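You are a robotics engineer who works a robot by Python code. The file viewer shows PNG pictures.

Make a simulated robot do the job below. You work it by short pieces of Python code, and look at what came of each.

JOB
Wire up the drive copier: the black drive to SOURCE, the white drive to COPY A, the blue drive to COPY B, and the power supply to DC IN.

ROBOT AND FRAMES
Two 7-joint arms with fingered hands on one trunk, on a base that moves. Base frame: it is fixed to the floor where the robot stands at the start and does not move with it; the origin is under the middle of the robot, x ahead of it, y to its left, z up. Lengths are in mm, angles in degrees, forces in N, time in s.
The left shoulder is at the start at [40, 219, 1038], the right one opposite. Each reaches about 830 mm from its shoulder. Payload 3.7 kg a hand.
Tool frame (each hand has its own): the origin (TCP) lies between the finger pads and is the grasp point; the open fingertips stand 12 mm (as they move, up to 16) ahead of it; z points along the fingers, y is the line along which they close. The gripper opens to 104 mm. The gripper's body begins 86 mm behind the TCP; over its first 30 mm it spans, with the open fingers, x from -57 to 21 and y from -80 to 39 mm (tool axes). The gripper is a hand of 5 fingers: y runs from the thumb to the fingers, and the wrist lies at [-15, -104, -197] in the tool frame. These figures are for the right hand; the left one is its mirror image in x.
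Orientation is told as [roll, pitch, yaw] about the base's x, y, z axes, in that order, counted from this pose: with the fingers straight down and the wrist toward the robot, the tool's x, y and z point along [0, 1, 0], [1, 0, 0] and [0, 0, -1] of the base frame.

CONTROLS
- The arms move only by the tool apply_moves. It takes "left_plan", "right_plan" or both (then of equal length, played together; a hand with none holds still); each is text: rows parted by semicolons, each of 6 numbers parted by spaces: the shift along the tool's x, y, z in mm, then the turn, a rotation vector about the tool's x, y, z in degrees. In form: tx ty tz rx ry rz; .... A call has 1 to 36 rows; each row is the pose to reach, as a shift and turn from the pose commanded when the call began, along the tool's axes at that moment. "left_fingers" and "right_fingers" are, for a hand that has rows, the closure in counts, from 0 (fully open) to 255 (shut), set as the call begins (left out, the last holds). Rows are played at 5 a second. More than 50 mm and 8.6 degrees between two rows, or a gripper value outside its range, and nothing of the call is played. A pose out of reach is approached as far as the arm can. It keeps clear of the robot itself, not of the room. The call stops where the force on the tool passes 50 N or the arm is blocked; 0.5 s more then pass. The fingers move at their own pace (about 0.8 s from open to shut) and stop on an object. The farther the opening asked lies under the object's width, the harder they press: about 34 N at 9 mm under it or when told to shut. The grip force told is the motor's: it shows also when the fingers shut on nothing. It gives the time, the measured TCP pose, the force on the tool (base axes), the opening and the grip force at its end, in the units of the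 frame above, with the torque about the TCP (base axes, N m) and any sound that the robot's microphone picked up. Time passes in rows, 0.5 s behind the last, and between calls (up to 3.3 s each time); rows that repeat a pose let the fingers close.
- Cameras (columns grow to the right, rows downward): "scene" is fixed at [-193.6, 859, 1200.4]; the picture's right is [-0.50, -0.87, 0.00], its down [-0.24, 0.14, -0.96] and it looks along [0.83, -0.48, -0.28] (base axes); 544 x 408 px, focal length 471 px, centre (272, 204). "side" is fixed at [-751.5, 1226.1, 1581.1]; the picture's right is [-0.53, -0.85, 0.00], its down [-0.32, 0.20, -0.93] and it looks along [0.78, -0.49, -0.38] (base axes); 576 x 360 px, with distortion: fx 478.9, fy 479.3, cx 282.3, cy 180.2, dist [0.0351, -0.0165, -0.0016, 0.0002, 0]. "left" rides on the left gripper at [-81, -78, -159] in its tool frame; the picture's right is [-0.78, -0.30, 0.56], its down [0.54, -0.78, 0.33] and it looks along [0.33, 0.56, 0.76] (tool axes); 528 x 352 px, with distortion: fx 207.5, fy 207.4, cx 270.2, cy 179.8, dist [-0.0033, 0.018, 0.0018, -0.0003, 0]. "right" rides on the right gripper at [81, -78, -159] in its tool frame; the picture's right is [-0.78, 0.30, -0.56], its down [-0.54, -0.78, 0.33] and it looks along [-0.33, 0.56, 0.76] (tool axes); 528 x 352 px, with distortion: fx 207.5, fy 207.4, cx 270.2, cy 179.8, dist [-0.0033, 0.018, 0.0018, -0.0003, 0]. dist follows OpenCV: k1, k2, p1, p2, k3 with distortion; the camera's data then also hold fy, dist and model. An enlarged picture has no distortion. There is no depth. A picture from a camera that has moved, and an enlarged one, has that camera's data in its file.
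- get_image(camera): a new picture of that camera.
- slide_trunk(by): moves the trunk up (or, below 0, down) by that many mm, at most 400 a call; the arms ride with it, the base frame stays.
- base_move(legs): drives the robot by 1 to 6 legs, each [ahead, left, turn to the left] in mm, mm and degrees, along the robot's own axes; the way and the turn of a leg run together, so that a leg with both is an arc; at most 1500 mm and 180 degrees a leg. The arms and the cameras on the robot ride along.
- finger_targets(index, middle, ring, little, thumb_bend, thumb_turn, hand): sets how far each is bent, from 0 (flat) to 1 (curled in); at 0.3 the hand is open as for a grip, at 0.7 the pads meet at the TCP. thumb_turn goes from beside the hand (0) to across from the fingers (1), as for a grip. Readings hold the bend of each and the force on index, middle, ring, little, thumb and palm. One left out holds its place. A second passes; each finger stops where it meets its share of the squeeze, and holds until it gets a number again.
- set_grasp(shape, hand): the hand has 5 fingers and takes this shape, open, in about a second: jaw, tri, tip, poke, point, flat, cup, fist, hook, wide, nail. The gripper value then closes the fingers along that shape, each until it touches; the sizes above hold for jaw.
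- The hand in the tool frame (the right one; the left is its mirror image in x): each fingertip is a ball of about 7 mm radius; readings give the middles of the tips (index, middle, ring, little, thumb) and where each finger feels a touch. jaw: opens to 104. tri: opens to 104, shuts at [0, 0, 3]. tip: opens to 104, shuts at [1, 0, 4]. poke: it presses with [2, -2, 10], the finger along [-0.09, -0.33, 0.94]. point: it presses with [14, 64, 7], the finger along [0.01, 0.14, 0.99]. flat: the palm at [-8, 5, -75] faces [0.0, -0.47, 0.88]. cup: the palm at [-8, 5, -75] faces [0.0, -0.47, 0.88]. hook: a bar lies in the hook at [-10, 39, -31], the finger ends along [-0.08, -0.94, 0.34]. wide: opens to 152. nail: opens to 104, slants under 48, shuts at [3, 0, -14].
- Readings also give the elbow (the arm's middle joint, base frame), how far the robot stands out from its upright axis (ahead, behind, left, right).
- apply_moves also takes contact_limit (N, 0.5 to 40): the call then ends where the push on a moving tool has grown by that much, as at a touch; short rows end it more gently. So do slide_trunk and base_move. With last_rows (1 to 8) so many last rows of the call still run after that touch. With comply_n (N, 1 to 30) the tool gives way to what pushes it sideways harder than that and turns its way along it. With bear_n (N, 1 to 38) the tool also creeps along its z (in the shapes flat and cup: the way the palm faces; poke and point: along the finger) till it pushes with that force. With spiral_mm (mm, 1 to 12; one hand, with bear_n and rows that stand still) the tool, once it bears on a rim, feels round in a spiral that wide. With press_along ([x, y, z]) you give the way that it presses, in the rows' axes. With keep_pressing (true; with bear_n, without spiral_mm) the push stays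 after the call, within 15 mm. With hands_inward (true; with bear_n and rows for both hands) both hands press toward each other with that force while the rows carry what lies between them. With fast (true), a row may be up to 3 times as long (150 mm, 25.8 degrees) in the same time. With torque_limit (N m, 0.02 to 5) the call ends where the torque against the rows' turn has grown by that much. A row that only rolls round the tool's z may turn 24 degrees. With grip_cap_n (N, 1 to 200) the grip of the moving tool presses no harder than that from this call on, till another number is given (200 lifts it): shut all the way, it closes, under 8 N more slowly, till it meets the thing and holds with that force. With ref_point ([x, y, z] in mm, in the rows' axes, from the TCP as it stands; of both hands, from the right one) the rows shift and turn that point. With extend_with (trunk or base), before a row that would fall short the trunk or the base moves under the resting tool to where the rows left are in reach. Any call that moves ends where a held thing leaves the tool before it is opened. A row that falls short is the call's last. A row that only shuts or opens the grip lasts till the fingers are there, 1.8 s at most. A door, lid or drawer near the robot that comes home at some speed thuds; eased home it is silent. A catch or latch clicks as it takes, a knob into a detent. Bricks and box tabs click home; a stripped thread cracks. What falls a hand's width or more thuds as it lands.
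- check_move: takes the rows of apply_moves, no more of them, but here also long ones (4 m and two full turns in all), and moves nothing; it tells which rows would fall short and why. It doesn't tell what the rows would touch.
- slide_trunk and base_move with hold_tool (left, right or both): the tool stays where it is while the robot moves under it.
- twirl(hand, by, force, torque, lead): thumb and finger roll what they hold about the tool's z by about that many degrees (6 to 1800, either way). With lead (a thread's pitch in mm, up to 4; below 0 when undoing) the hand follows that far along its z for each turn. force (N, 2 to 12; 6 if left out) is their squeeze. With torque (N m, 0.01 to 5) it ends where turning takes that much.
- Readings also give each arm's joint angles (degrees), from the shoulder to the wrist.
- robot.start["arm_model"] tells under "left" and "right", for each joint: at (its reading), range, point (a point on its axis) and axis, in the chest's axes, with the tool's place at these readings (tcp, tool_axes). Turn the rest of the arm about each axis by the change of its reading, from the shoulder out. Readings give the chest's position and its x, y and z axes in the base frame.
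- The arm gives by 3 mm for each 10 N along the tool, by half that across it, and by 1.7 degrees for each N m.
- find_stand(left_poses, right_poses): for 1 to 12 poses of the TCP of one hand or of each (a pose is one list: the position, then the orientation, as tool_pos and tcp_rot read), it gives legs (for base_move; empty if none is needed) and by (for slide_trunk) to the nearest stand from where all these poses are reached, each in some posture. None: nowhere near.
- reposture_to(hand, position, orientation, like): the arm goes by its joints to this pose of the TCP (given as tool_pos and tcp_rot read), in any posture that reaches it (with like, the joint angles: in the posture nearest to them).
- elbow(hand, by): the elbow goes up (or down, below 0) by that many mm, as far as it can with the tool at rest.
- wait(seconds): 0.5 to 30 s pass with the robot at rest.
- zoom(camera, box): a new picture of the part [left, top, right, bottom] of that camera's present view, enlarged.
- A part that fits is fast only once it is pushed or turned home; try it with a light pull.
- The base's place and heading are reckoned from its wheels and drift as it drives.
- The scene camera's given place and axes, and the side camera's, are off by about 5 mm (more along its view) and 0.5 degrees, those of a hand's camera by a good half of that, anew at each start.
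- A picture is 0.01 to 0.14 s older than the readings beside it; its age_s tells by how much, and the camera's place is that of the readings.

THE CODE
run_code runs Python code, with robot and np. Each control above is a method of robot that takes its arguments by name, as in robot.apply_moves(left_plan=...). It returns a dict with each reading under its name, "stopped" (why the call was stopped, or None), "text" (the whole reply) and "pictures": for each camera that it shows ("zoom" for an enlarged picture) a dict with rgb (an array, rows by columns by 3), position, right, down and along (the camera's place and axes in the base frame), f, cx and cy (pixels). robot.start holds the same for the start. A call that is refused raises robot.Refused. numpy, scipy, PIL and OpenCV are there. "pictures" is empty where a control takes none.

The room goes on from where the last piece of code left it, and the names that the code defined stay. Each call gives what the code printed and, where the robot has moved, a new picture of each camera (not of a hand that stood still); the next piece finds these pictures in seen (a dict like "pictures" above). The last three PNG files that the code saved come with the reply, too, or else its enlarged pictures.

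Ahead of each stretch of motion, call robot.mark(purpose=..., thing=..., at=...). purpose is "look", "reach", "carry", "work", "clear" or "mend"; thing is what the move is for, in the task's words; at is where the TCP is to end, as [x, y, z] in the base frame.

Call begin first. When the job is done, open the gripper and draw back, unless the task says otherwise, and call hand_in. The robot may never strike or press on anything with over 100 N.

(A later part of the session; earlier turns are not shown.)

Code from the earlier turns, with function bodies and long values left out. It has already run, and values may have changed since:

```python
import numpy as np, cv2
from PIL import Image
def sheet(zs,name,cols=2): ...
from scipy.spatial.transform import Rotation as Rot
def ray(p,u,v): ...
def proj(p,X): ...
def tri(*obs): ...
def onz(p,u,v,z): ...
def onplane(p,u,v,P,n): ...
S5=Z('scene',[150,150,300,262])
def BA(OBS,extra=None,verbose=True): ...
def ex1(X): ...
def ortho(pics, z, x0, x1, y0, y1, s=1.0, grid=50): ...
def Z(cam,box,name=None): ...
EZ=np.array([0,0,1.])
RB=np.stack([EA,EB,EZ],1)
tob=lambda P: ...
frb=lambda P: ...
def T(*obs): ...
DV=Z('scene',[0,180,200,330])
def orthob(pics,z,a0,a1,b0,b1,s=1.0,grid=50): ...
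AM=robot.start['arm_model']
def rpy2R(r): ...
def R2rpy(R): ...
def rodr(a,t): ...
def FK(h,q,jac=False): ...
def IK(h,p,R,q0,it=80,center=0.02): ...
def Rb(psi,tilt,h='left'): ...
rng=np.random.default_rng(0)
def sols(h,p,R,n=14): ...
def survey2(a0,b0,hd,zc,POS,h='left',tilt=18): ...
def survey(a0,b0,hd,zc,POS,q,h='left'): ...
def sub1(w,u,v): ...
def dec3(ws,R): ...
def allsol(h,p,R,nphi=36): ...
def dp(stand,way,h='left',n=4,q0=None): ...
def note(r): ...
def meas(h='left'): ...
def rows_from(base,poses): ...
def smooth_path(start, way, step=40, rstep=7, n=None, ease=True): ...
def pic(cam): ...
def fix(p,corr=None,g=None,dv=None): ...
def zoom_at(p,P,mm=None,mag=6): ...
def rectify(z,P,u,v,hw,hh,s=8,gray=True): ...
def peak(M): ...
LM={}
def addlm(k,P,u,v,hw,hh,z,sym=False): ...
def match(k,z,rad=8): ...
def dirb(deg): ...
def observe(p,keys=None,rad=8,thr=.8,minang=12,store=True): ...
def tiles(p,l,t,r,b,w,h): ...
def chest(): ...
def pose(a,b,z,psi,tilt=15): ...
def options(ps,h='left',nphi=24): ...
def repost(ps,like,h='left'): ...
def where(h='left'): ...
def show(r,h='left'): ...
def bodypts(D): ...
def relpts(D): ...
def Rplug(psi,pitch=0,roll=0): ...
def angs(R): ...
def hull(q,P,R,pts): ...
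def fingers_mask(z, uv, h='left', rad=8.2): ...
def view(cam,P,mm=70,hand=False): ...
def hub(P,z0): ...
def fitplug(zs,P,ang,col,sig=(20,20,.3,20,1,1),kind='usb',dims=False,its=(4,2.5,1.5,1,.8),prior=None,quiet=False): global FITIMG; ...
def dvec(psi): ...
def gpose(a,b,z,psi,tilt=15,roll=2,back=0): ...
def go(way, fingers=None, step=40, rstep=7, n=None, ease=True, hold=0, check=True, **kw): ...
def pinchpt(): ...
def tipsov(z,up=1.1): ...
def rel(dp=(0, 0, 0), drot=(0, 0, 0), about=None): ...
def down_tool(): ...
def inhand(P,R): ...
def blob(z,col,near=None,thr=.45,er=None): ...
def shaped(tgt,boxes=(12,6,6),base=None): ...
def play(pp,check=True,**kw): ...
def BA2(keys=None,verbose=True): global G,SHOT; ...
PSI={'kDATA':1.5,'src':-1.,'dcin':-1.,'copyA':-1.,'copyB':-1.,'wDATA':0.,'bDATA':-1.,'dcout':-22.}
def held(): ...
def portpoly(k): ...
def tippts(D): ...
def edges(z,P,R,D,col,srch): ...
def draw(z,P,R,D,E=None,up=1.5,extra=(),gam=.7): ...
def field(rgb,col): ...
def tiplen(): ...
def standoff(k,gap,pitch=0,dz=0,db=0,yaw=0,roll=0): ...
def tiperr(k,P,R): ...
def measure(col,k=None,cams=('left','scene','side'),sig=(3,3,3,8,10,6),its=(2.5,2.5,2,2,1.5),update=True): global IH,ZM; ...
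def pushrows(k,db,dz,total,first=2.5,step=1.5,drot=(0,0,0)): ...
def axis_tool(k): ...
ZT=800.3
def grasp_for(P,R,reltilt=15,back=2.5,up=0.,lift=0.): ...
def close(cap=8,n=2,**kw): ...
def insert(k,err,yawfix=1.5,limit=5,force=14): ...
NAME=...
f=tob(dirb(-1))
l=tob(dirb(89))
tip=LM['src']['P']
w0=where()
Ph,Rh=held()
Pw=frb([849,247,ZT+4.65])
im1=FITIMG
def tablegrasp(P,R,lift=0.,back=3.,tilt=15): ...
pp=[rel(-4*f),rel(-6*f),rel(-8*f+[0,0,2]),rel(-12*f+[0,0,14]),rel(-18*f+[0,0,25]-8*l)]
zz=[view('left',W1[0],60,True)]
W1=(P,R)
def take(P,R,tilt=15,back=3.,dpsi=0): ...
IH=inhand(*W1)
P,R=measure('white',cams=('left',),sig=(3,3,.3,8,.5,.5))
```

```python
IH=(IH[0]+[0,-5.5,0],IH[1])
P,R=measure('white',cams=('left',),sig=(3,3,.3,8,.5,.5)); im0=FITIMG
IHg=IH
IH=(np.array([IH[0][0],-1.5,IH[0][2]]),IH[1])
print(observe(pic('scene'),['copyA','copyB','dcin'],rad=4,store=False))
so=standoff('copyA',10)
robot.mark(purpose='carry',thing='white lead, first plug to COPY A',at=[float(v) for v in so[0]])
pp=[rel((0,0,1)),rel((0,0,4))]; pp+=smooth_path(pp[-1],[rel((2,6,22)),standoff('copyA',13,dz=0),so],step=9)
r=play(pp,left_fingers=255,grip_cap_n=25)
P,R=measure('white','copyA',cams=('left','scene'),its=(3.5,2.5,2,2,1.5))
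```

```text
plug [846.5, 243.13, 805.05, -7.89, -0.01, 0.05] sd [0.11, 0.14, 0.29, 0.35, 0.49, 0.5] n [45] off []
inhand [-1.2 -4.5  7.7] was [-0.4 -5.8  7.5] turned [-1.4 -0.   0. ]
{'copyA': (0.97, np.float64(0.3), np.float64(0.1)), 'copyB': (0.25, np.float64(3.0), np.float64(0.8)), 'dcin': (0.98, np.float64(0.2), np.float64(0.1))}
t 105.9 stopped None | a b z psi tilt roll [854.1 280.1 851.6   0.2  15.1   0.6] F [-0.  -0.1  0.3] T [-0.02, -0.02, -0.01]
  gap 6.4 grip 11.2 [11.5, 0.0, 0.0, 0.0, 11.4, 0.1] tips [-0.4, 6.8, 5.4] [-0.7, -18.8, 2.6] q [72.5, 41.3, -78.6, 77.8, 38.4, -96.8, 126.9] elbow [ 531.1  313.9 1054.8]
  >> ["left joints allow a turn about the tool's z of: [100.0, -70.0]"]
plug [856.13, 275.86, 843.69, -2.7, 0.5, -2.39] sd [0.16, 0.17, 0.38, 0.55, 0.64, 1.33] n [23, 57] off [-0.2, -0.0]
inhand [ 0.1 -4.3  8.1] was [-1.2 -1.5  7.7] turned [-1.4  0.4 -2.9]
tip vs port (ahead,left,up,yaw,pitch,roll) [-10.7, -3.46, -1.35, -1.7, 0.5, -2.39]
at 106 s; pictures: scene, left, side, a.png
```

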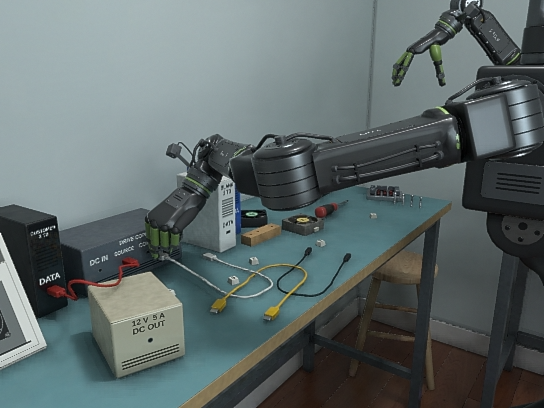

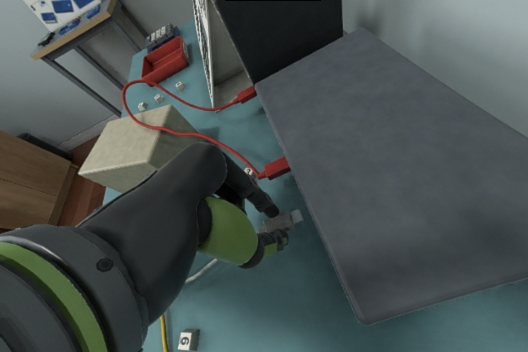

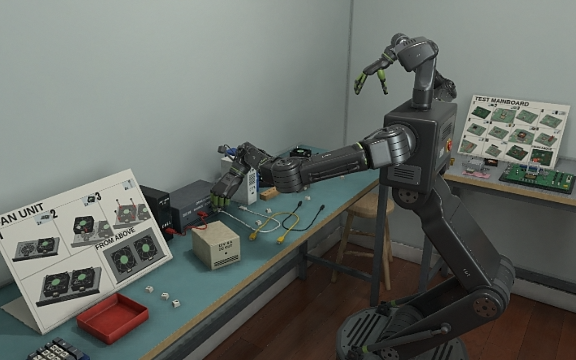

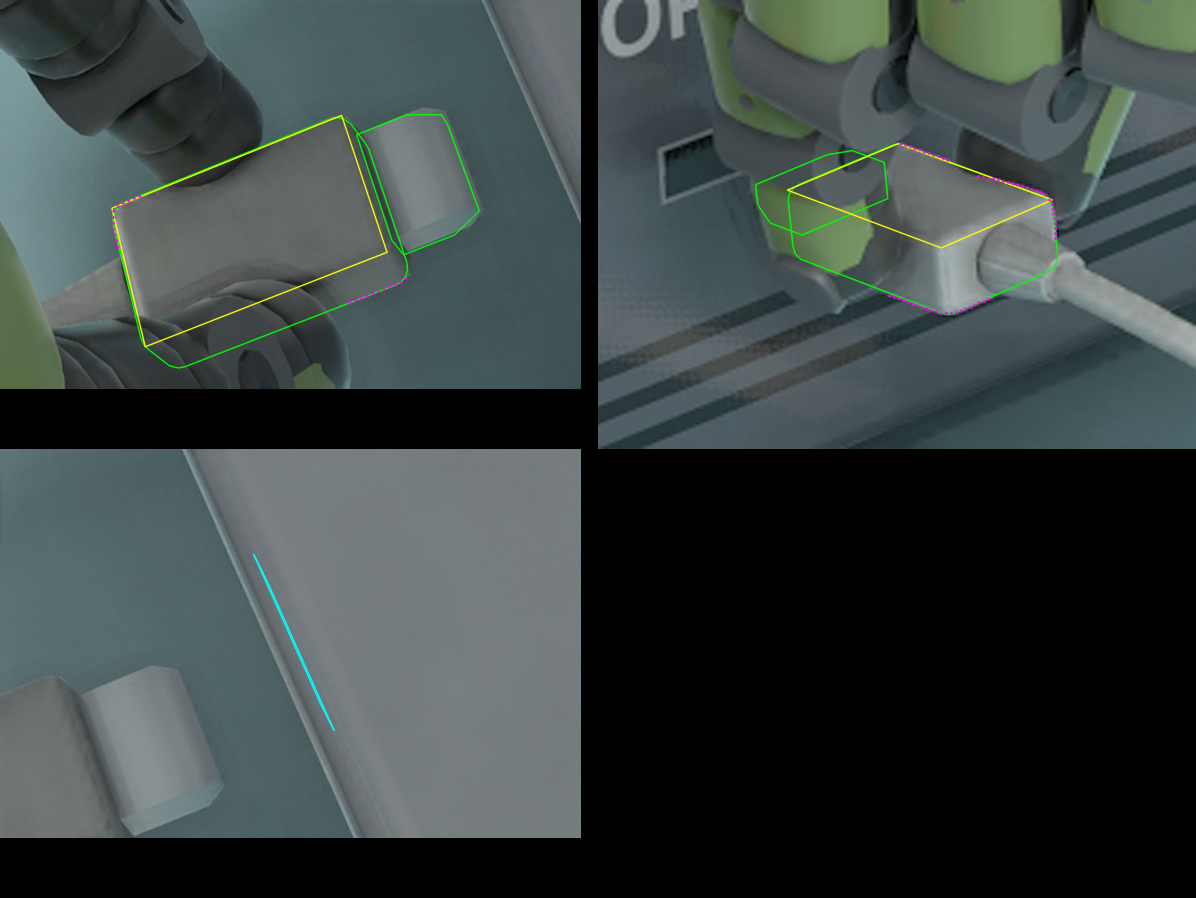

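```python
def insert(k,err,yawfix=2.,limit=5,force=15,mind=1.2,rows=9):
    gap=-err[0]; p0=meas()[0]; fb=dirb(PSI[k]); f=tob(fb); l=tob(dirb(PSI[k]+90)); Ph,Rh=held()
    robot.mark(purpose='work',thing='push the plug into '+NAME[k],at=[float(v) for v in p0+fb*(gap+9)])
    dr=np.array([0,0,yawfix-err[3]])+l*err[4]-f*err[5]
    tip=Ph+Rh[:,0]*tiplen(); first=max(1.5,gap-4)
    pp=[rel(f*first*.5-l*err[1]*.7-EZ*err[2]*.7,dr*.7,about=tip)]+pushrows(k,-err[1],-err[2],gap+11,first=first,drot=dr)
    r=play(pp,contact_limit=limit); t2=held()[0]+held()[1][:,0]*tiplen(); dd=tob(t2-tip); d=dd@f-gap
    print('by travel: depth %.1f left %.1f up %.1f'%(d,dd@l+err[1],dd[2]+err[2]))
    if d<mind: print('NOT ENTERED'); return False
    r=play([meas()]*rows,check=False,bear_n=force,press_along=axis_tool(k),grip_cap_n=30,left_fingers=255); print('depth by travel %.1f'%((meas()[0]-p0)@fb-gap))
    return 'snap' in r['text']
ok=insert('copyA',[-10.5,-3.15,-1.3,-1.5,.3,-1.6]); print(ok)
Ph,Rh=held(); sheet([draw(view(c,Ph,60),None,None,None,up=1.1,gam=.7) for c in('left','scene')],'a.png')
```

```text
t 108.6 stopped stopped in row 10 (left hand): the force on the tool changed by as much as was asked; the commanded pose now lies on the row's line, as far along as the tool got | a b z psi tilt roll [866.2 282.7 853.5   3.8  14.4   1.8] F [-3.   0.4  0.2] T [-0.01, 0.03, -0.03]
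  gap 5.2 grip 24.9 [24.7, 0.0, 0.0, 0.0, 24.6, 0.1] tips [-0.4, 6.8, 5.4] [0.8, -17.7, 3.2] q [73.5, 37.0, -78.6, 70.6, 37.5, -98.1, 126.8] elbow [ 543.8  298.1 1054.9]
  >> ["left joints allow a turn about the tool's z of: [100.0, -50.0]", "stopped in row 10 (left hand): the force on the tool changed by as much as was asked; the commanded pose now lies on the row's line, as far along as the tool got"]
by travel: depth 1.7 left 1.4 up 0.2
t 110.9 stopped None | a b z psi tilt roll [873.  283.2 853.9   3.9  14.3   2. ] F [-12.4   0.9   1.7] T [-0.01, -0.02, -0.03]
  gap 4.9 grip 29.4 [28.9, 0.0, 0.0, 0.0, 30.5, 0.0] tips [-0.6, 8.1, 5.3] [3.5, -15.9, 2.3] q [73.9, 35.3, -78.5, 67.1, 37.2, -97.3, 125.3] elbow [ 552.8  289.1 1055.3]
  >> ["left joints allow a turn about the tool's z of: [100.0, -40.0]"]
depth by travel 8.4
False
at 111 s; pictures: scene, left, side, a.png
```

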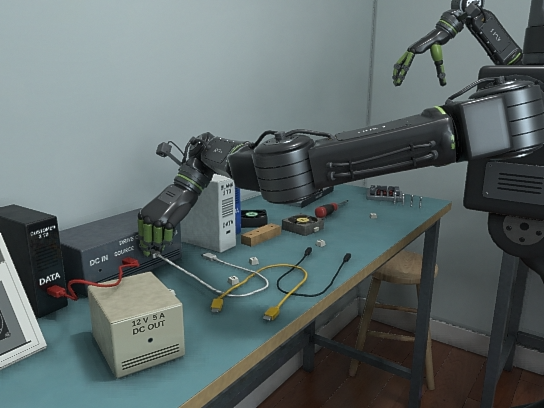

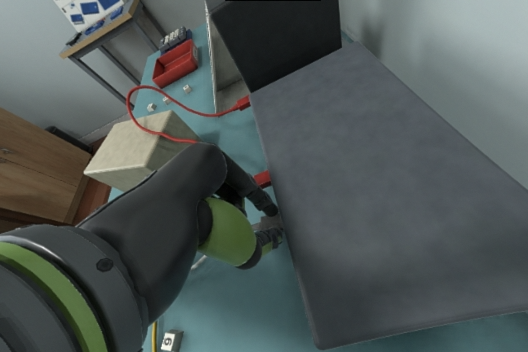

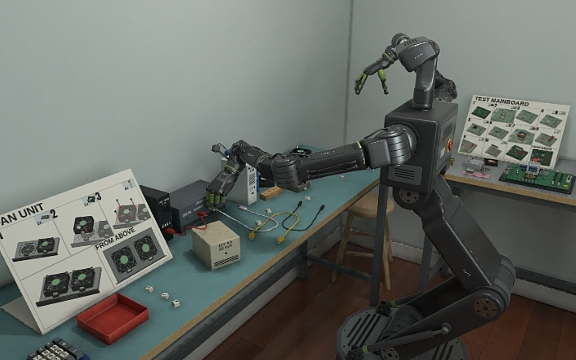

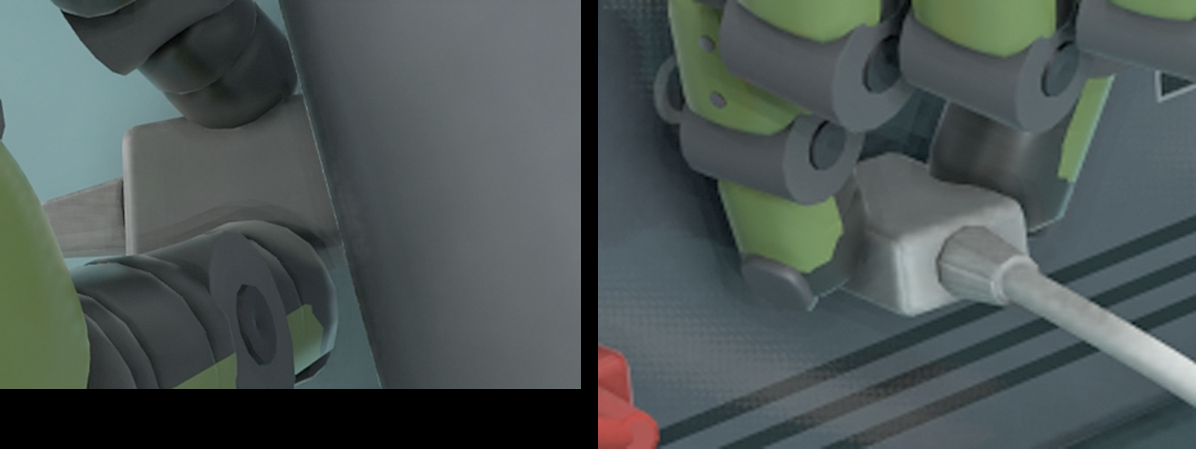

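```python
IH=(IH[0]+[3,1,0],IH[1]@Rot.from_euler('z',-10,degrees=True).as_matrix())
P,R=measure('white','copyA',cams=('scene','left','side'),sig=(4,4,3,10,8,6),its=(3.5,3,2.5,2,2,1.5))
r=note(robot.wait(seconds=0.6)); print(tob(r['left_contact_force']),np.round(tob(r['left_torque']),3).tolist(),where(),[l for l in r['text'].split('\n') if l.startswith('left_touch')])
```

```text
plug [871.86, 282.15, 846.66, -8.69, -2.97, -2.93] sd [1.07, 0.92, 0.63, 1.97, 0.95, 1.79] n [60, 10, 48] off [0.5, -1.6, 0.1, 0.2]
inhand [ 3.  -1.2  6.7] was [ 3.1 -3.3  8.1] turned [ 0.3 -2.8 -1.8]
tip vs port (ahead,left,up,yaw,pitch,roll) [4.69, 0.75, 0.25, -7.69, -2.97, -2.93]
[-12.    0.8   2.5] [0.012, 0.027, -0.07] [873.  282.8 854.    3.9  14.3   2. ] ['left_touch: [[0.2, 3.9, 4.8], -, -, -, [2.6, -12.5, 1.6]]']
at 112 s; pictures: scene, side, a.png
```

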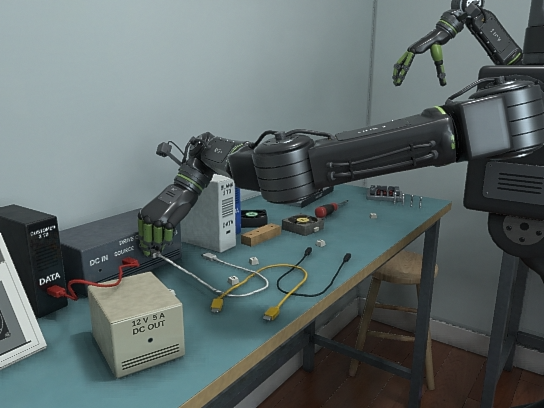

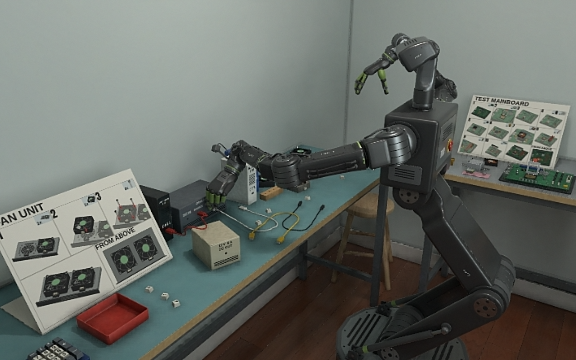

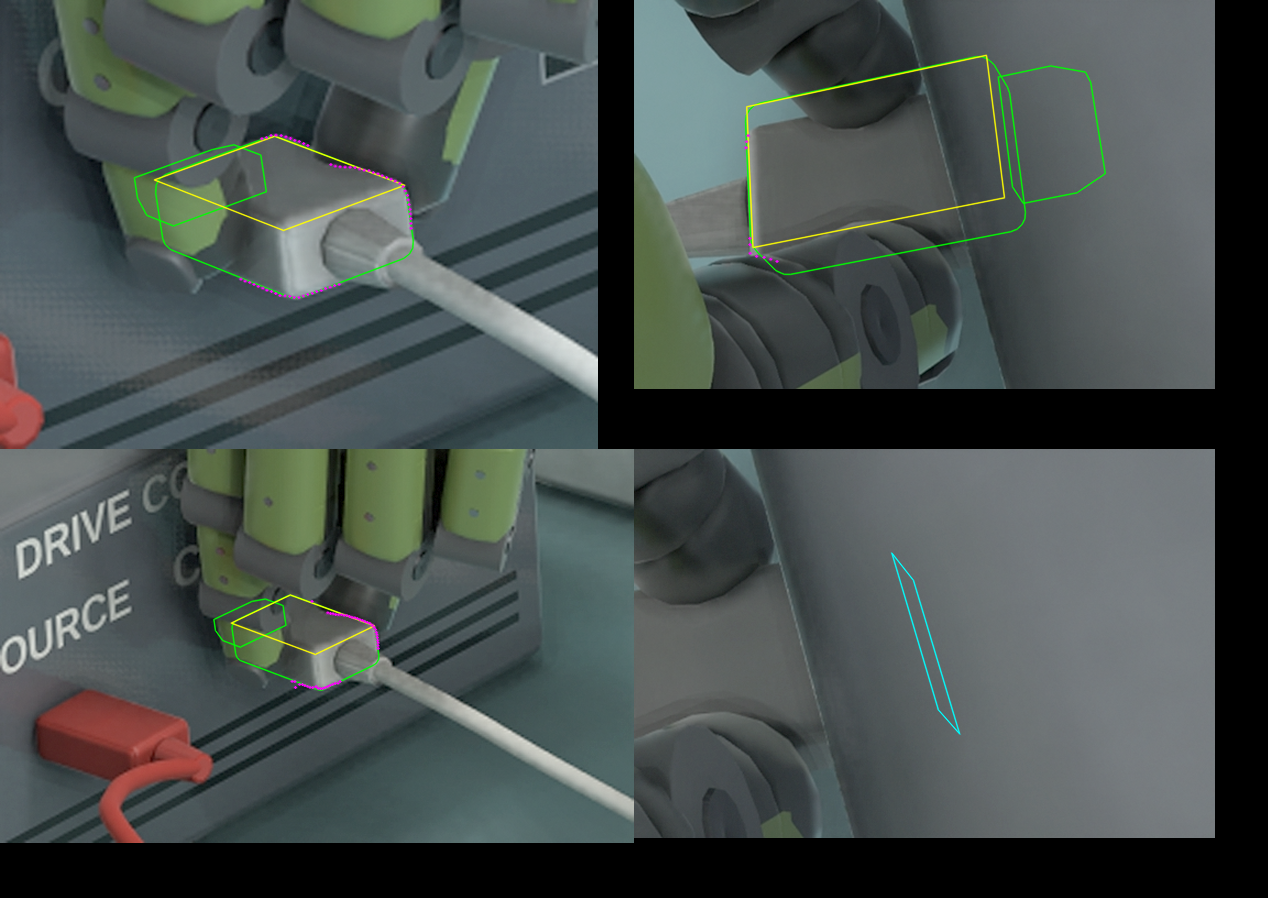

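```python
w0=where()
pp=[rel(-1.5*l+[0,0,-.6]),rel(-3*l+[0,0,-1.3])]; pp+=[pp[-1]]*6
r=play(pp,check=False,bear_n=14,press_along=axis_tool('copyA')); print(where()-w0)
Ph,Rh=held(); sheet([draw(view(c,Ph,60),None,None,None,up=1.1,gam=.7) for c in('left','scene')],'a.png')
```

```text
t 113.4 stopped None | a b z psi tilt roll [873.9 280.9 852.6   3.9  14.2   2. ] F [-14.8   0.3   2.8] T [-0.03, 0.03, -0.1]
  gap 4.9 grip 29.9 [28.6, 0.0, 0.0, 0.1, 28.3, 0.0] tips [-0.6, 8.1, 5.3] [0.3, -16.8, 1.0] q [73.8, 34.7, -78.5, 66.7, 37.1, -97.4, 125.3] elbow [ 554.5  289.2 1058.8]
  >> ["left joints allow a turn about the tool's z of: [100.0, -40.0]", 'heard: snap']
[ 0.9 -1.9 -1.4 -0.  -0.1  0. ]
at 113 s; pictures: scene, side, a.png
```

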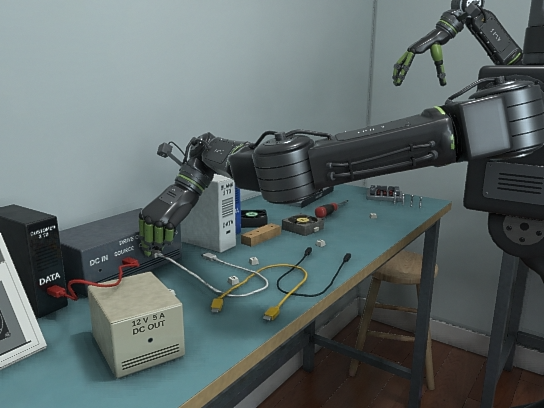

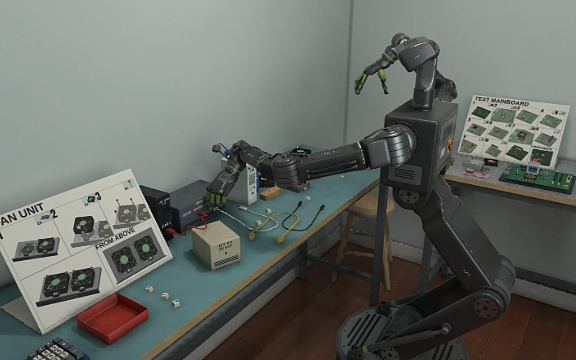

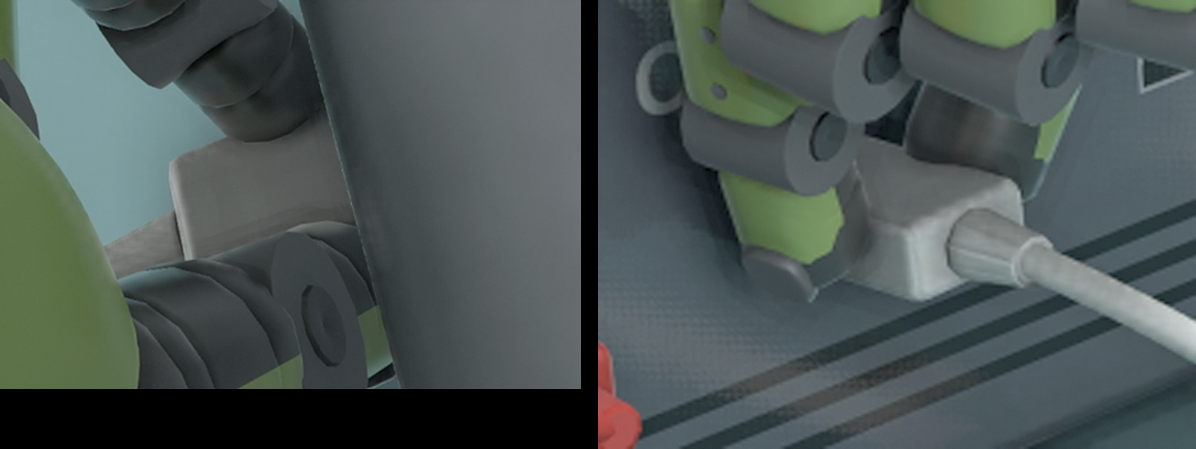

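```python
def handballs(g):
    B=[]
    def cap(n,a,b,ra,rb,k=5):
        for s in np.linspace(0,1,k): B.append((n,np.array(a)*(1-s)+np.array(b)*s,ra*(1-s)+rb*s))
    h=g/2
    cap('index',(0,h+7,4),(-2,h+14,-17),7.8,10);cap('index',(-2,h+14,-17),(-6,h*.5+26,-42),10,10.5);cap('index',(-6,h*.5+26,-42),(-13,30,-85),10.5,11)
    for x,z in((8,-40),(27,-42),(46,-50)): cap('curled',(x,31,z),(x,30,-85),10.5,11); cap('curled',(x,31,z),(x,5,z+3),10.5,10)
    cap('thumb',(0,-h-8,2.5),(0,-h-18,-22.6),8.8,12);cap('thumb',(0,-h-18,-22.6),(0,-h*.5-35,-60),12,13.5);cap('thumb',(0,-h*.5-35,-60),(0,-47,-95),14,21)
    for x in(0,18,36): cap('palm',(x,20,-100),(x,-58,-115),20,22)
    cap('wrist',(15,-55,-132),(15,-104,-197),38,46); cap('camera',(-86,-86,-170),(-20,-110,-200),23,14)
    return B
BOX={'white':(900,94.5,0,64,27.5,966),'blue':(948,14.5,-1,64,27.5,966),'copier':(954,305,-1,65,117,895),'black':(953,486.5,1.5,64,27.5,966),'psu':(695,469.5,-22,62,49,889),'wood':(818,-12,-4,16,57,823),'fan':(777,-125,-5,42,42,826),'table':(800,200,0,255,800,800.3)}
def clear(ps,g=28,skip=()):
    p,R=tob(ps[0]),RB.T@ps[1]; out={}
    for n,c,r in handballs(g):
        w=p+R@c
        for k,(a,b,yaw,ha,hb,top) in BOX.items():
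            if k in skip: continue
            d=w-[a,b,0]; u=d@dvec(yaw); v=d@dvec(yaw+90); e=np.array([abs(u)-ha,abs(v)-hb,w[2]-top]); dist=np.linalg.norm(np.maximum(e,0))+min(e.max(),0)-r
            if dist<out.get((n,k),15): out[(n,k)]=round(float(dist),1)
    return {f'{a}-{b}':v for (a,b),v in out.items() if (a,b) not in(('index','table'),('thumb','table'))}
Pw=frb([838,157,ZT+4.65]); zz=[view('scene',Pw,80),view('side',Pw,80)]; zz[1]['sg']=1.
P,R,D=fitplug(zz,Pw,[-4,0,0],'white',sig=(10,10,.2,10,.2,.2),its=(5,3,2,1.5)); W2=(P,R); sheet(FITIMG,'a.png')
for tilt in(15,22,28):
    for dp_ in(0,-10): print(tilt,dp_,clear(tablegrasp(P,Rplug(angs(R)[0]+dp_),tilt=tilt,back=4)), np.round(options(tablegrasp(P,Rplug(angs(R)[0]+dp_),tilt=tilt,back=4))[:1,:8]))
for tilt in(15,22,28):
    ps=gpose(819,94.2,848.5,0,tilt,0); s=options(ps); print('white port',tilt,clear(ps,17),np.round(s[s[:,5]<0][:1]),np.round(s[s[:,5]>0][:1]))
```

```text
plug [838.51, 155.79, 804.95, -4.63, 0.01, 0.09] sd [0.39, 0.39, 0.2, 0.67, 0.19, 0.19] n [108, 109] off [0.3, 0.3]
15 0 {'thumb-white': 0.0, 'palm-white': 13.0, 'camera-white': 8.7} [[  85.   30. -108.   83. -126.   91.  -32.   24.]]
15 -10 {'thumb-white': 5.5, 'camera-white': 8.7} [[  86.   33. -109.   88.   50.  -85.  142.   30.]]
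22 0 {'thumb-white': 2.4, 'camera-white': 11.9} [[  85.   32. -110.   89. -132.   89.  -23.   26.]]
22 -10 {'thumb-white': 7.2, 'camera-white': 13.0} [[  85.   36. -110.   93. -136.   83.  -30.   28.]]
28 0 {'thumb-white': 3.7} [[  84.   34. -111.   93. -137.   88.  -17.   27.]]
28 -10 {'thumb-white': 8.0} [[ 70.  40. -91.  97.  29. -88. 146.  26.]]
white port 15 {'index-white': 9.5, 'thumb-white': 8.9} [[  96.   20. -117.   85.   70.  -93.  160.   12.  597.  212. 1155.]] [[  96.   20. -117.   85. -110.   93.  -20.   22.  597.  212. 1155.]]
white port 22 {'index-white': 9.4, 'thumb-white': 9.0} [[  86.   25. -104.   90.   54. -101.  163.    9.  588.  236. 1107.]] [[  97.   21. -119.   90. -115.   92.  -12.   23.  595.  219. 1157.]]
white port 28 {'index-white': 9.3, 'thumb-white': 9.0} [[  28.  -13.  -12.   94.  -49. -101.   93.   10.  464.   41.  868.]] [[  97.   22. -120.   94. -121.   92.   -5.   23.  593.  223. 1155.]]
at 113 s; pictures: a.png
```

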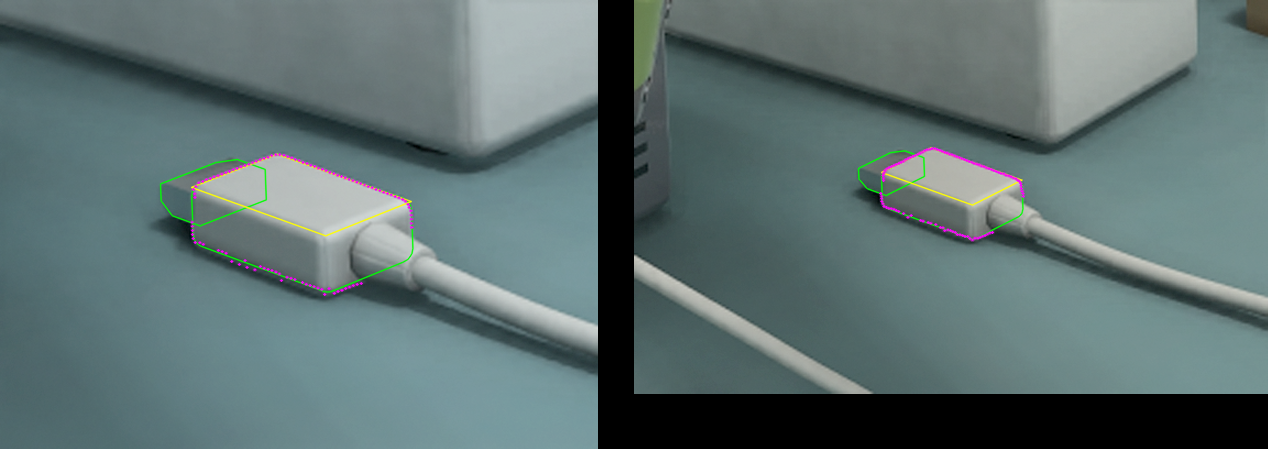

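```python
import glob,os
fs=sorted(glob.glob('*_zoom.png'),key=lambda s:int(s.split('_')[0])); print(len(fs),fs[-3:])
print(Image.open(fs[-1]).info)
```

```text
0 []
Traceback (most recent call last):
  File "code73", line 4, in <module>
    print(Image.open(fs[-1]).info)
                     ~~^^^^
IndexError: list index out of range
at 113 s; pictures: none, as the robot has not moved
```

```python
def shift_of(P,k,hw,hh,ref,cam='scene'):
    u=dirb(PSI[k]-90); a=rectify(ref,P,u,-EZ,hw,hh); z=zoom_at(pic(cam),P,90); b=rectify(z,P,u,-EZ,hw+8,hh+8)
    i,j,m=peak(cv2.matchTemplate(b,a,cv2.TM_CCOEFF_NORMED)); Q=P+u*i/8-EZ*j/8
    return np.round(tob(onz(fix(z),*proj(fix(z),Q)[0],P[2])-P),1),round(float(m),2)
print('black',shift_of(LM['kDATA']['P']+[0,0,103],'kDATA',20,9,DV))
print('copier',shift_of(LM['dcin']['P0']+[0,0,20],'dcin',20,7,DV))
print('white',shift_of(LM['wDATA']['P']+[0,0,22],'wDATA',18,7,S5))
```

```text
black (array([ 1. , -0.3,  0. ]), 0.94)
copier (array([0.2, 0.2, 0. ]), 0.96)
white (array([-0.6,  0.3,  0. ]), 0.95)
at 113 s; pictures: 668_zoom.png, 670_zoom.png, 672_zoom.png
```

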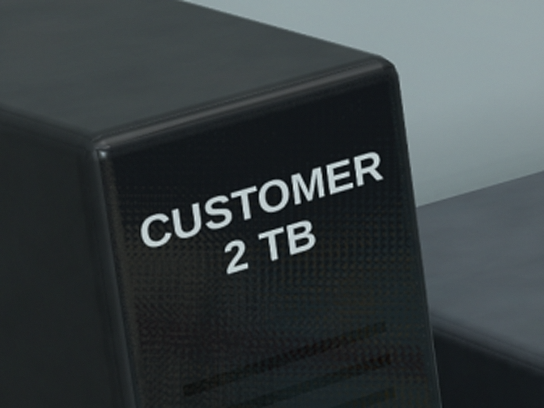

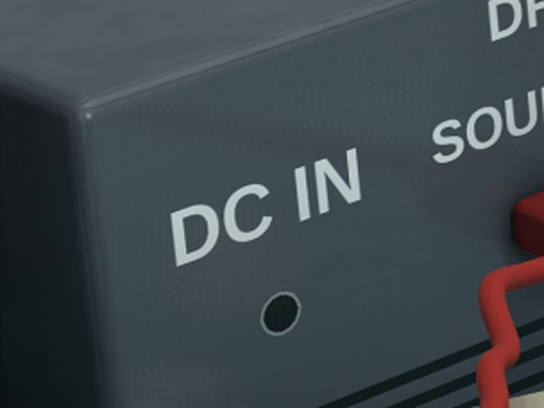

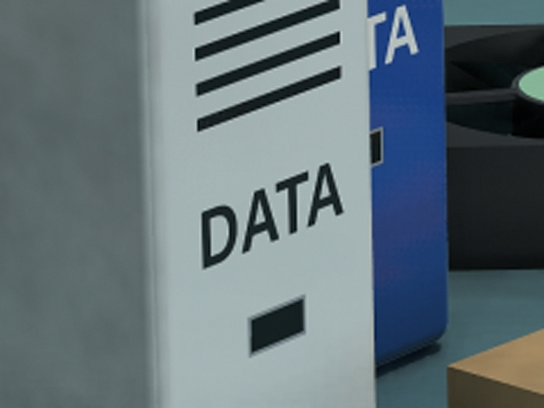

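```python
def armballs(h,ps,E,S,g=17,shape='tip'):
    p,R=tob(ps[0]),RB.T@ps[1]; m=np.array([1,1,1.]) if h=='left' else np.array([-1,1,1.]); out=[]
    for n,c,r in handballs(g):
        if shape=='point' and n=='index': continue
        out.append(np.r_[p+R@(c*m),r])
    if shape=='point':
        for s in np.linspace(0,1,8): out.append(np.r_[p+R@(np.array([14,63,0])*(1-s)+np.array([13,35,-88])*s),10])
    W=p+R@(np.array([15,-104,-197])*m)
    for s in np.linspace(0,1,8): out.append(np.r_[W*(1-s)+E*s,48+12*s]); out.append(np.r_[S*(1-s)+E*s,60])
    return np.array(out)
def mind(A,B): return (np.linalg.norm(A[:,None,:3]-B[None,:,:3],axis=2)-A[:,None,3]-B[None,:,3]).min()
def boxd(A,keys):
    o=1e9
    for k in keys:
        a,b,yaw,ha,hb,top=BOX[k]; d=A[:,:3]-[a,b,0]; e=np.stack([np.abs(d@dvec(yaw))-ha,np.abs(d@dvec(yaw+90))-hb,A[:,2]-top],1)
        o=min(o,(np.linalg.norm(np.maximum(e,0),axis=1)+np.minimum(e.max(1),0)-A[:,3]).min())
    return o
def stand_sol(st,h,ps,nphi=18):
    Rz=Rot.from_euler('z',st[2],degrees=True).as_matrix(); c=np.array([st[0],st[1],st[3]])
    s=allsol(h,Rz.T@(tob(ps[0])-c),Rz.T@RB.T@ps[1],nphi).copy(); s=s[(s[:,8]>200)|(np.abs(s[:,9])>240)]; s[:,8:]=s[:,8:]@Rz.T+c
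    return s[np.argsort(-s[:,7])],Rz@AM[h]['pt'][1]+c
def rpose(tip,yaw,lean,side,tp=(14,64,7)):
    # yaw: heading of the finger side (tool y); lean: finger leans along bench a; side: along bench b
    R=Rot.from_rotvec(np.radians([side,-lean,0])).as_matrix()@Rb(yaw+90,0,'right')
    return frb(np.array(tip)-R@np.array(tp)),RB@R
def search(st,tips,lps,fam=-1,n=900,boxes=('blue','copier'),yr=(-10,120)):
    LB=[]
    for ps in lps:
        s,S=stand_sol(st,'left',ps,36); s=s[np.sign(s[:,5])==fam]
        if not len(s): print('left unreachable'); return []
        LB.append(armballs('left',ps,s[0,8:],S)); ml=s[0,7]
    LB=np.vstack(LB); res=[]
    for i in range(n):
        tip=tips[rng.integers(len(tips))]; yaw=rng.uniform(*yr); lean=rng.uniform(-10,45); side=rng.uniform(-25,45)
        if np.hypot(lean,side)>45: continue
        ps=rpose(tip,yaw,lean,side); s,S=stand_sol(st,'right',ps,12); s=s[s[:,7]>8]
        best=None
        for q in s[:8]:
            A=armballs('right',ps,q[8:],S,40,'point'); c=min(mind(A,LB),boxd(A,boxes)+15,(1035-A[:,0]-A[:,3]).min()+10)
            if best is None or c>best[0]: best=(c,q)
        if best: res.append((best[0],tip,yaw,lean,side,best[1]))
    res.sort(key=lambda r:-r[0]); print(st,'left margin',int(ml))
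    for r in res[:4]: print('  clr %.0f'%r[0],r[1],np.round(r[2:5]),np.round(r[5]).astype(int))
    return res
c,A=chest(); print(tob(c))
lps=[gpose(a,94.2,848.5,0,22,0) for a in(795,822)]
for st in[(270,-108,2.5,1130),(270,-108,2.5,1210),(330,-60,2.5,1200)]:
    res=search(st,[(915,90,966),(940,90,966)],lps,n=700)
```

```text
[ 267.4 -110.2 1128.7]
(270, -108, 2.5, 1130) left margin 9
  clr 15 (915, 90, 966) [89. 23. -3.] [  92   -8  -82   32   98  -57  -58   15  628 -251 1144]
  clr 14 (915, 90, 966) [108.  33.   6.] [  92  -12  -80   19  109  -59  -93   11  622 -229 1142]
  clr 13 (940, 90, 966) [106.  40.  15.] [  87   -3  -82   31  117  -45  -99   20  633 -275 1117]
  clr 13 (940, 90, 966) [95. 38. -0.] [  90   -4  -84   40   92  -46  -64   19  633 -272 1134]
(270, -108, 2.5, 1210) left margin 13
  clr 19 (940, 90, 966) [96. 33.  2.] [  83  -11  -82   22  104  -46  -83   12  622 -236 1175]
  clr 15 (940, 90, 966) [102.  37.  10.] [  81   -7  -82   26  113  -42  -98   16  626 -255 1164]
  clr 15 (915, 90, 966) [96. 26.  4.] [  83   -8  -83   28  106  -49  -78   15  626 -252 1175]
  clr 12 (915, 90, 966) [102.  39. -10.] [  86   -9  -87   39   80  -51  -62   14  626 -244 1191]
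(330, -60, 2.5, 1200) left margin 1
  clr 45 (915, 90, 966) [109.  23. -13.] [  89   -8  -84   36   94  -71  -69   15  688 -203 1200]
  clr 45 (940, 90, 966) [119.  43. -11.] [  90   -2  -87   52   81  -62  -71   21  694 -232 1199]
  clr 42 (940, 90, 966) [ 97.  23. -15.] [  89   -4  -85   43   88  -65  -54   19  693 -224 1196]
  clr 40 (940, 90, 966) [ 97.  26. -19.] [  90   -5  -86   45   83  -66  -51   18  691 -217 1199]
at 113 s; pictures: none, as the robot has not moved
```

```python
from scipy.optimize import minimize
st=(268,-110,2.5,1200)
for tilt in(16,22,27):
    lps=[gpose(a,94.2,848.5,0,tilt,0) for a in(800,822)]; LB=[]
    for ps in lps:
        s,S=stand_sol(st,'left',ps,36); s=s[s[:,5]<0]; LB.append(armballs('left',ps,s[0,8:],S)); ml=s[0]
    LB=np.vstack(LB)
    def sc(x,ret=False):
        tip=(np.clip(x[3],900,945),np.clip(x[4],84,100),966); ps=rpose(tip,*x[:3]); s,S=stand_sol(st,'right',ps,12); s=s[(s[:,7]>10)&(s[:,3]>24)&(s[:,0]>60)]
        if not len(s) or np.hypot(x[1],x[2])>42: return 100
        q=s[0]; A=armballs('right',ps,q[8:],S,40,'point'); D=np.linalg.norm(A[:,None,:3]-LB[None,:,:3],axis=2)-A[:,None,3]-LB[None,:,3]
        c=min(D.min(),boxd(A,['blue'])+10,(1035-A[:,0]-A[:,3]).min()+10)
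        if ret: i,j=np.unravel_index(D.argmin(),D.shape); return c,np.round(q),A[i],LB[j],tip
        return -c
    best=min([minimize(sc,x0,method='Nelder-Mead',options=dict(maxfev=150,initial_simplex=np.vstack([x0,x0+np.diag([10,5,6,-10,-4])]))) for x0 in(np.array([96,33,2,940,90.]),np.array([110,35,-5,935,88.]))],key=lambda r:r.fun)
    print(tilt,np.round(ml[:8]),best.x,sc(best.x,True))
```

```text
16 [  79.   21. -104.   79.   52.  -97.  157.   15.] [ 94.   33.6  -6.  942.5  77.6] (np.float64(11.350254899018267), array([  86.,  -13.,  -83.,   24.,   91.,  -49.,  -70.,   10.,  618.,
       -228., 1180.]), array([ 893.2,   14.5, 1079.8,   21. ]), array([ 856.4,   10.2, 1038.7,   23. ]), (np.float64(942.490011024291), np.float64(84.0), 966))
22 [ 28.  -9. -15.  84. -43. -99. 100.  14.] [ 97.5  36.7  -3.1 945.   86.5] (np.float64(24.56007820182589), array([  85.,  -12.,  -83.,   24.,   94.,  -46.,  -77.,   11.,  619.,
       -231., 1176.]), array([ 895.1,   12.3, 1076.5,   21. ]), array([ 836.4,   10.2, 1041.2,   23. ]), (np.float64(945.0), np.float64(86.51886947322282), 966))
27 [  30.    4.  -30.   87.  -28. -104.  115.   11.] [ 96.   35.2 -10.2 934.   83.2] (np.float64(33.35146214295055), array([  87.,  -13.,  -84.,   27.,   85.,  -51.,  -66.,   10.,  618.,
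       -225., 1185.]), array([ 882.6,   24.5, 1084.3,   21. ]), array([ 819.5,   10.2, 1041.7,   23. ]), (np.float64(934.031162898068), np.float64(84.0), 966))
at 113 s; pictures: none, as the robot has not moved
```

```python
robot.mark(purpose='clear',thing='white plug in COPY A',at=[float(v) for v in meas()[0]+frb([-14,0,85])])
pp=[rel(-6*f),rel(-9*f),rel(-12*f+[0,0,2]),rel(-18*f+[0,0,14])]
r=play(pp,left_fingers=188)
r=note(robot.slide_trunk(by=72)); show(r); print(r['chest position'])
lf=pic('left'); 
Image.fromarray(orthob([lf]+tiles(lf,150,150,420,352,90,60),803,560,900,40,420,2)).save('b.png')
zz=[view('left',W2[0],70),view('scene',W2[0],80)]
P,R,D=fitplug([z for z in zz if z is not None],W2[0],angs(W2[1]),'white',sig=(10,10,.2,10,.2,.2)); 
sheet(FITIMG+[view('scene',LM['copyA']['P']-12*dirb(0),90),view('scene',frb([680,230,805]),260)],'a.png')
```

```text
t 114.7 stopped None | a b z psi tilt roll [861.5 280.3 866.4   3.7  14.5   1.9] F [ 0.5  0.4 -0.4] T [0.01, 0.01, -0.02]
  gap 31.8 grip 0.1 [0.0, 0.0, 0.0, 0.0, 0.0, 0.1] tips [-0.2, 21.2, 4.1] [-0.3, -21.6, 1.9] q [73.9, 38.0, -77.3, 73.5, 37.4, -100.6, 126.8] elbow [ 540.4  304.9 1059.5]
  >> ["left joints allow a turn about the tool's z of: [100.0, -60.0]"]
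t 116.1 stopped None | a b z psi tilt roll [861.7 279.3 937.5   3.6  14.5   1.9] F [-0.5 -0.6  0.1] T [0.01, -0.0, 0.02]
  gap 31.8 grip 0.2 [0.1, 0.1, 0.0, 0.1, 0.0, 0.0] tips [-0.2, 21.2, 4.1] [0.2, -22.0, 2.9] q [74.6, 38.1, -78.3, 73.7, 38.2, -100.5, 127.1] elbow [ 544.3  304.5 1135.4]
[291.5, 8.8, 1199.5]
plug [838.55, 155.69, 804.95, -4.67, 0.01, 0.16] sd [0.39, 0.38, 0.2, 0.74, 0.2, 0.2] n [115] off []
at 116 s; pictures: scene, right, left, side, b.png, a.png
```

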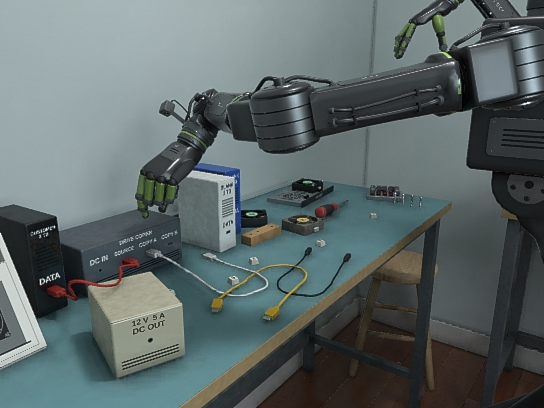

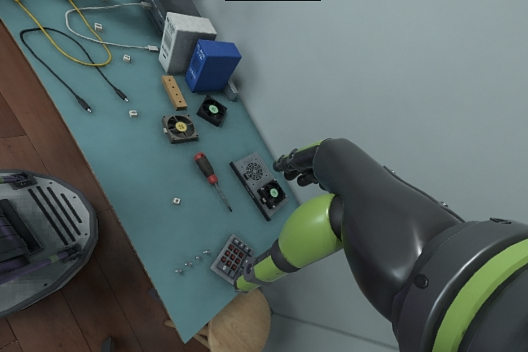

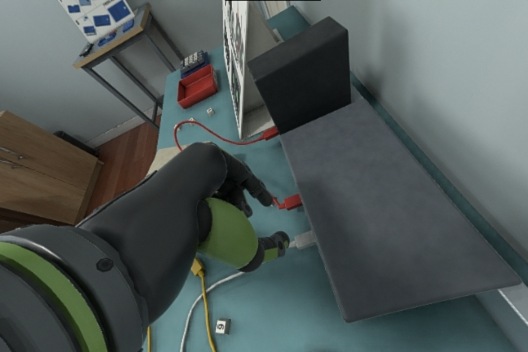

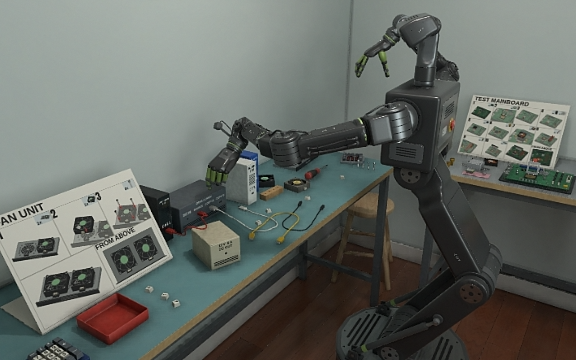

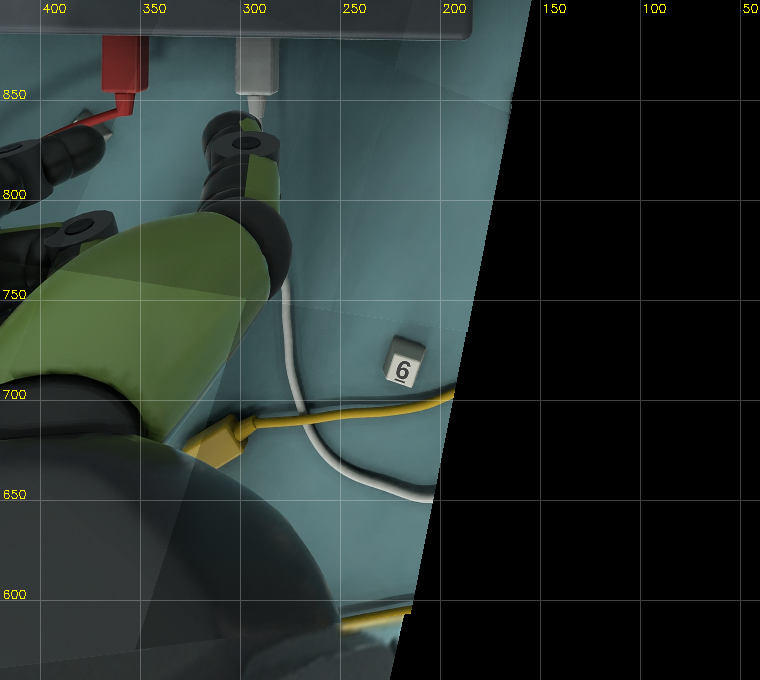

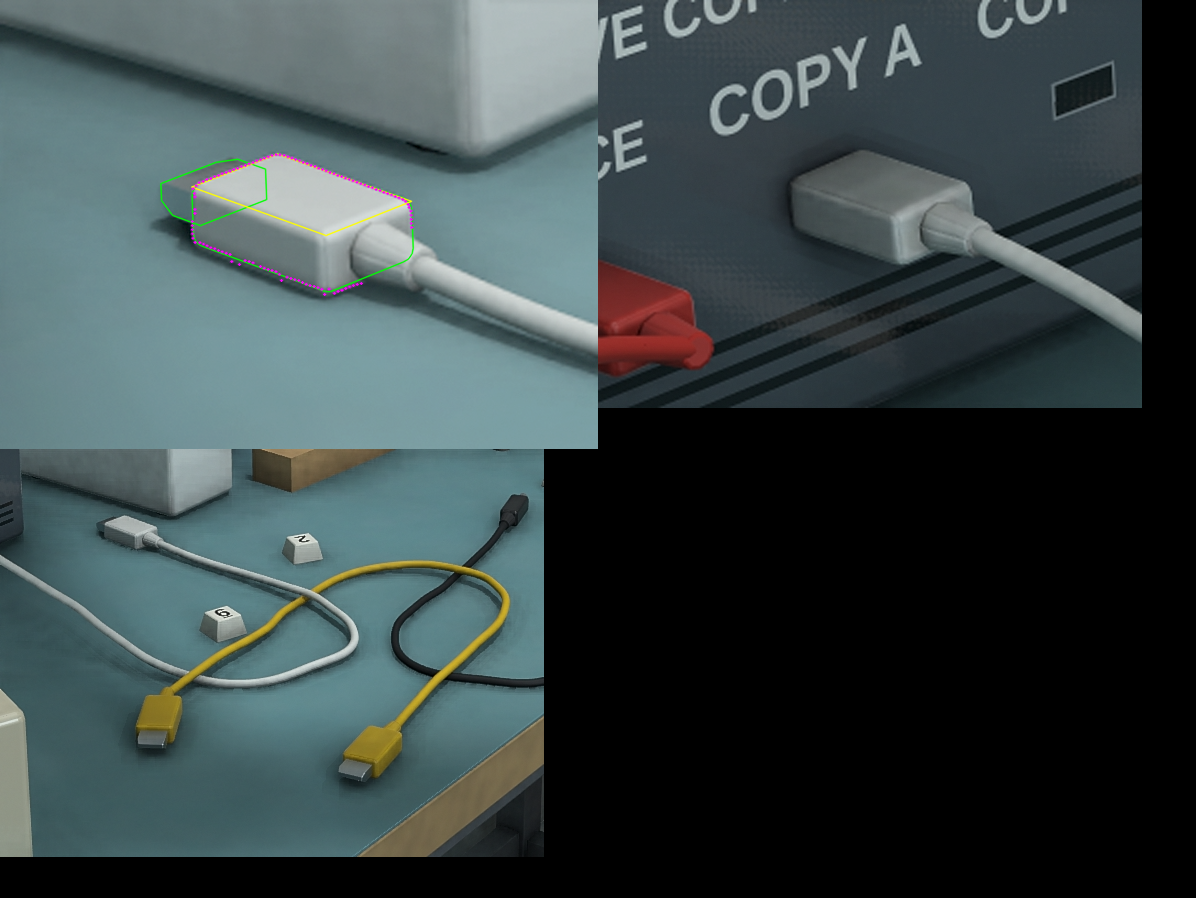

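```python
W2=(P,R); Rg=Rplug(-4.6-5)
way=[pose(832,200,900,-6,22),tablegrasp(P,Rg,lift=48,tilt=25,back=4),tablegrasp(P,Rg,lift=16,tilt=25,back=4)]
pp=smooth_path(meas(),way,24,6)
for q in pp+[tablegrasp(P,Rg,tilt=25,back=4)]: print(clear(q,30),end=' ')
robot.mark(purpose='reach',thing='white lead, second plug (for the white drive)',at=[float(v) for v in tablegrasp(P,Rg,tilt=25,back=4)[0]])
assert min([v for q in pp for v in clear(q,30).values()]+[9])>3
r=play(pp,left_fingers=188); print(pinchpt())
zz=[view('left',W2[0],60,True)]
P,R,D=fitplug(zz,W2[0],angs(W2[1]),'white',sig=(10,10,.2,10,.2,.2)); W2=(P,R)
sheet(FITIMG+[view('left',frb([836,122,860]),140),view('scene',frb([830,130,920]),330),view('side',frb([830,130,920]),380)],'a.png')
```

```text
{} {} {} {} {} {} {'thumb-white': 7.5} {'thumb-white': 4.8} {'thumb-white': 4.8} {'thumb-white': 4.8} {'thumb-white': 4.8, 'camera-white': 14.1} t 118.5 stopped None | a b z psi tilt roll [833.1 158.4 827.7  -9.3  25.3   0.6] F [ 0.  -0.4  0.3] T [0.04, 0.01, -0.01]
  gap 31.8 grip 0.2 [0.0, 0.0, 0.0, 0.0, 0.0, 0.0] tips [-0.2, 21.2, 4.1] [0.2, -22.0, 2.9] q [60.4, 34.3, -84.4, 88.0, 23.2, -90.9, 145.9] elbow [ 532.2  283.8 1070.3]
  >> ["left joints allow a turn about the tool's z of: [360.0, -130.0]"]
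(array([838.5, 179. , 824.3]), array([830.6, 136.5, 824.8]))
plug [841.7, 157.84, 804.95, -6.52, 0.03, 0.16] sd [0.13, 0.1, 0.2, 0.32, 0.2, 0.2] n [57] off []
at 119 s; pictures: scene, left, side, a.png
```

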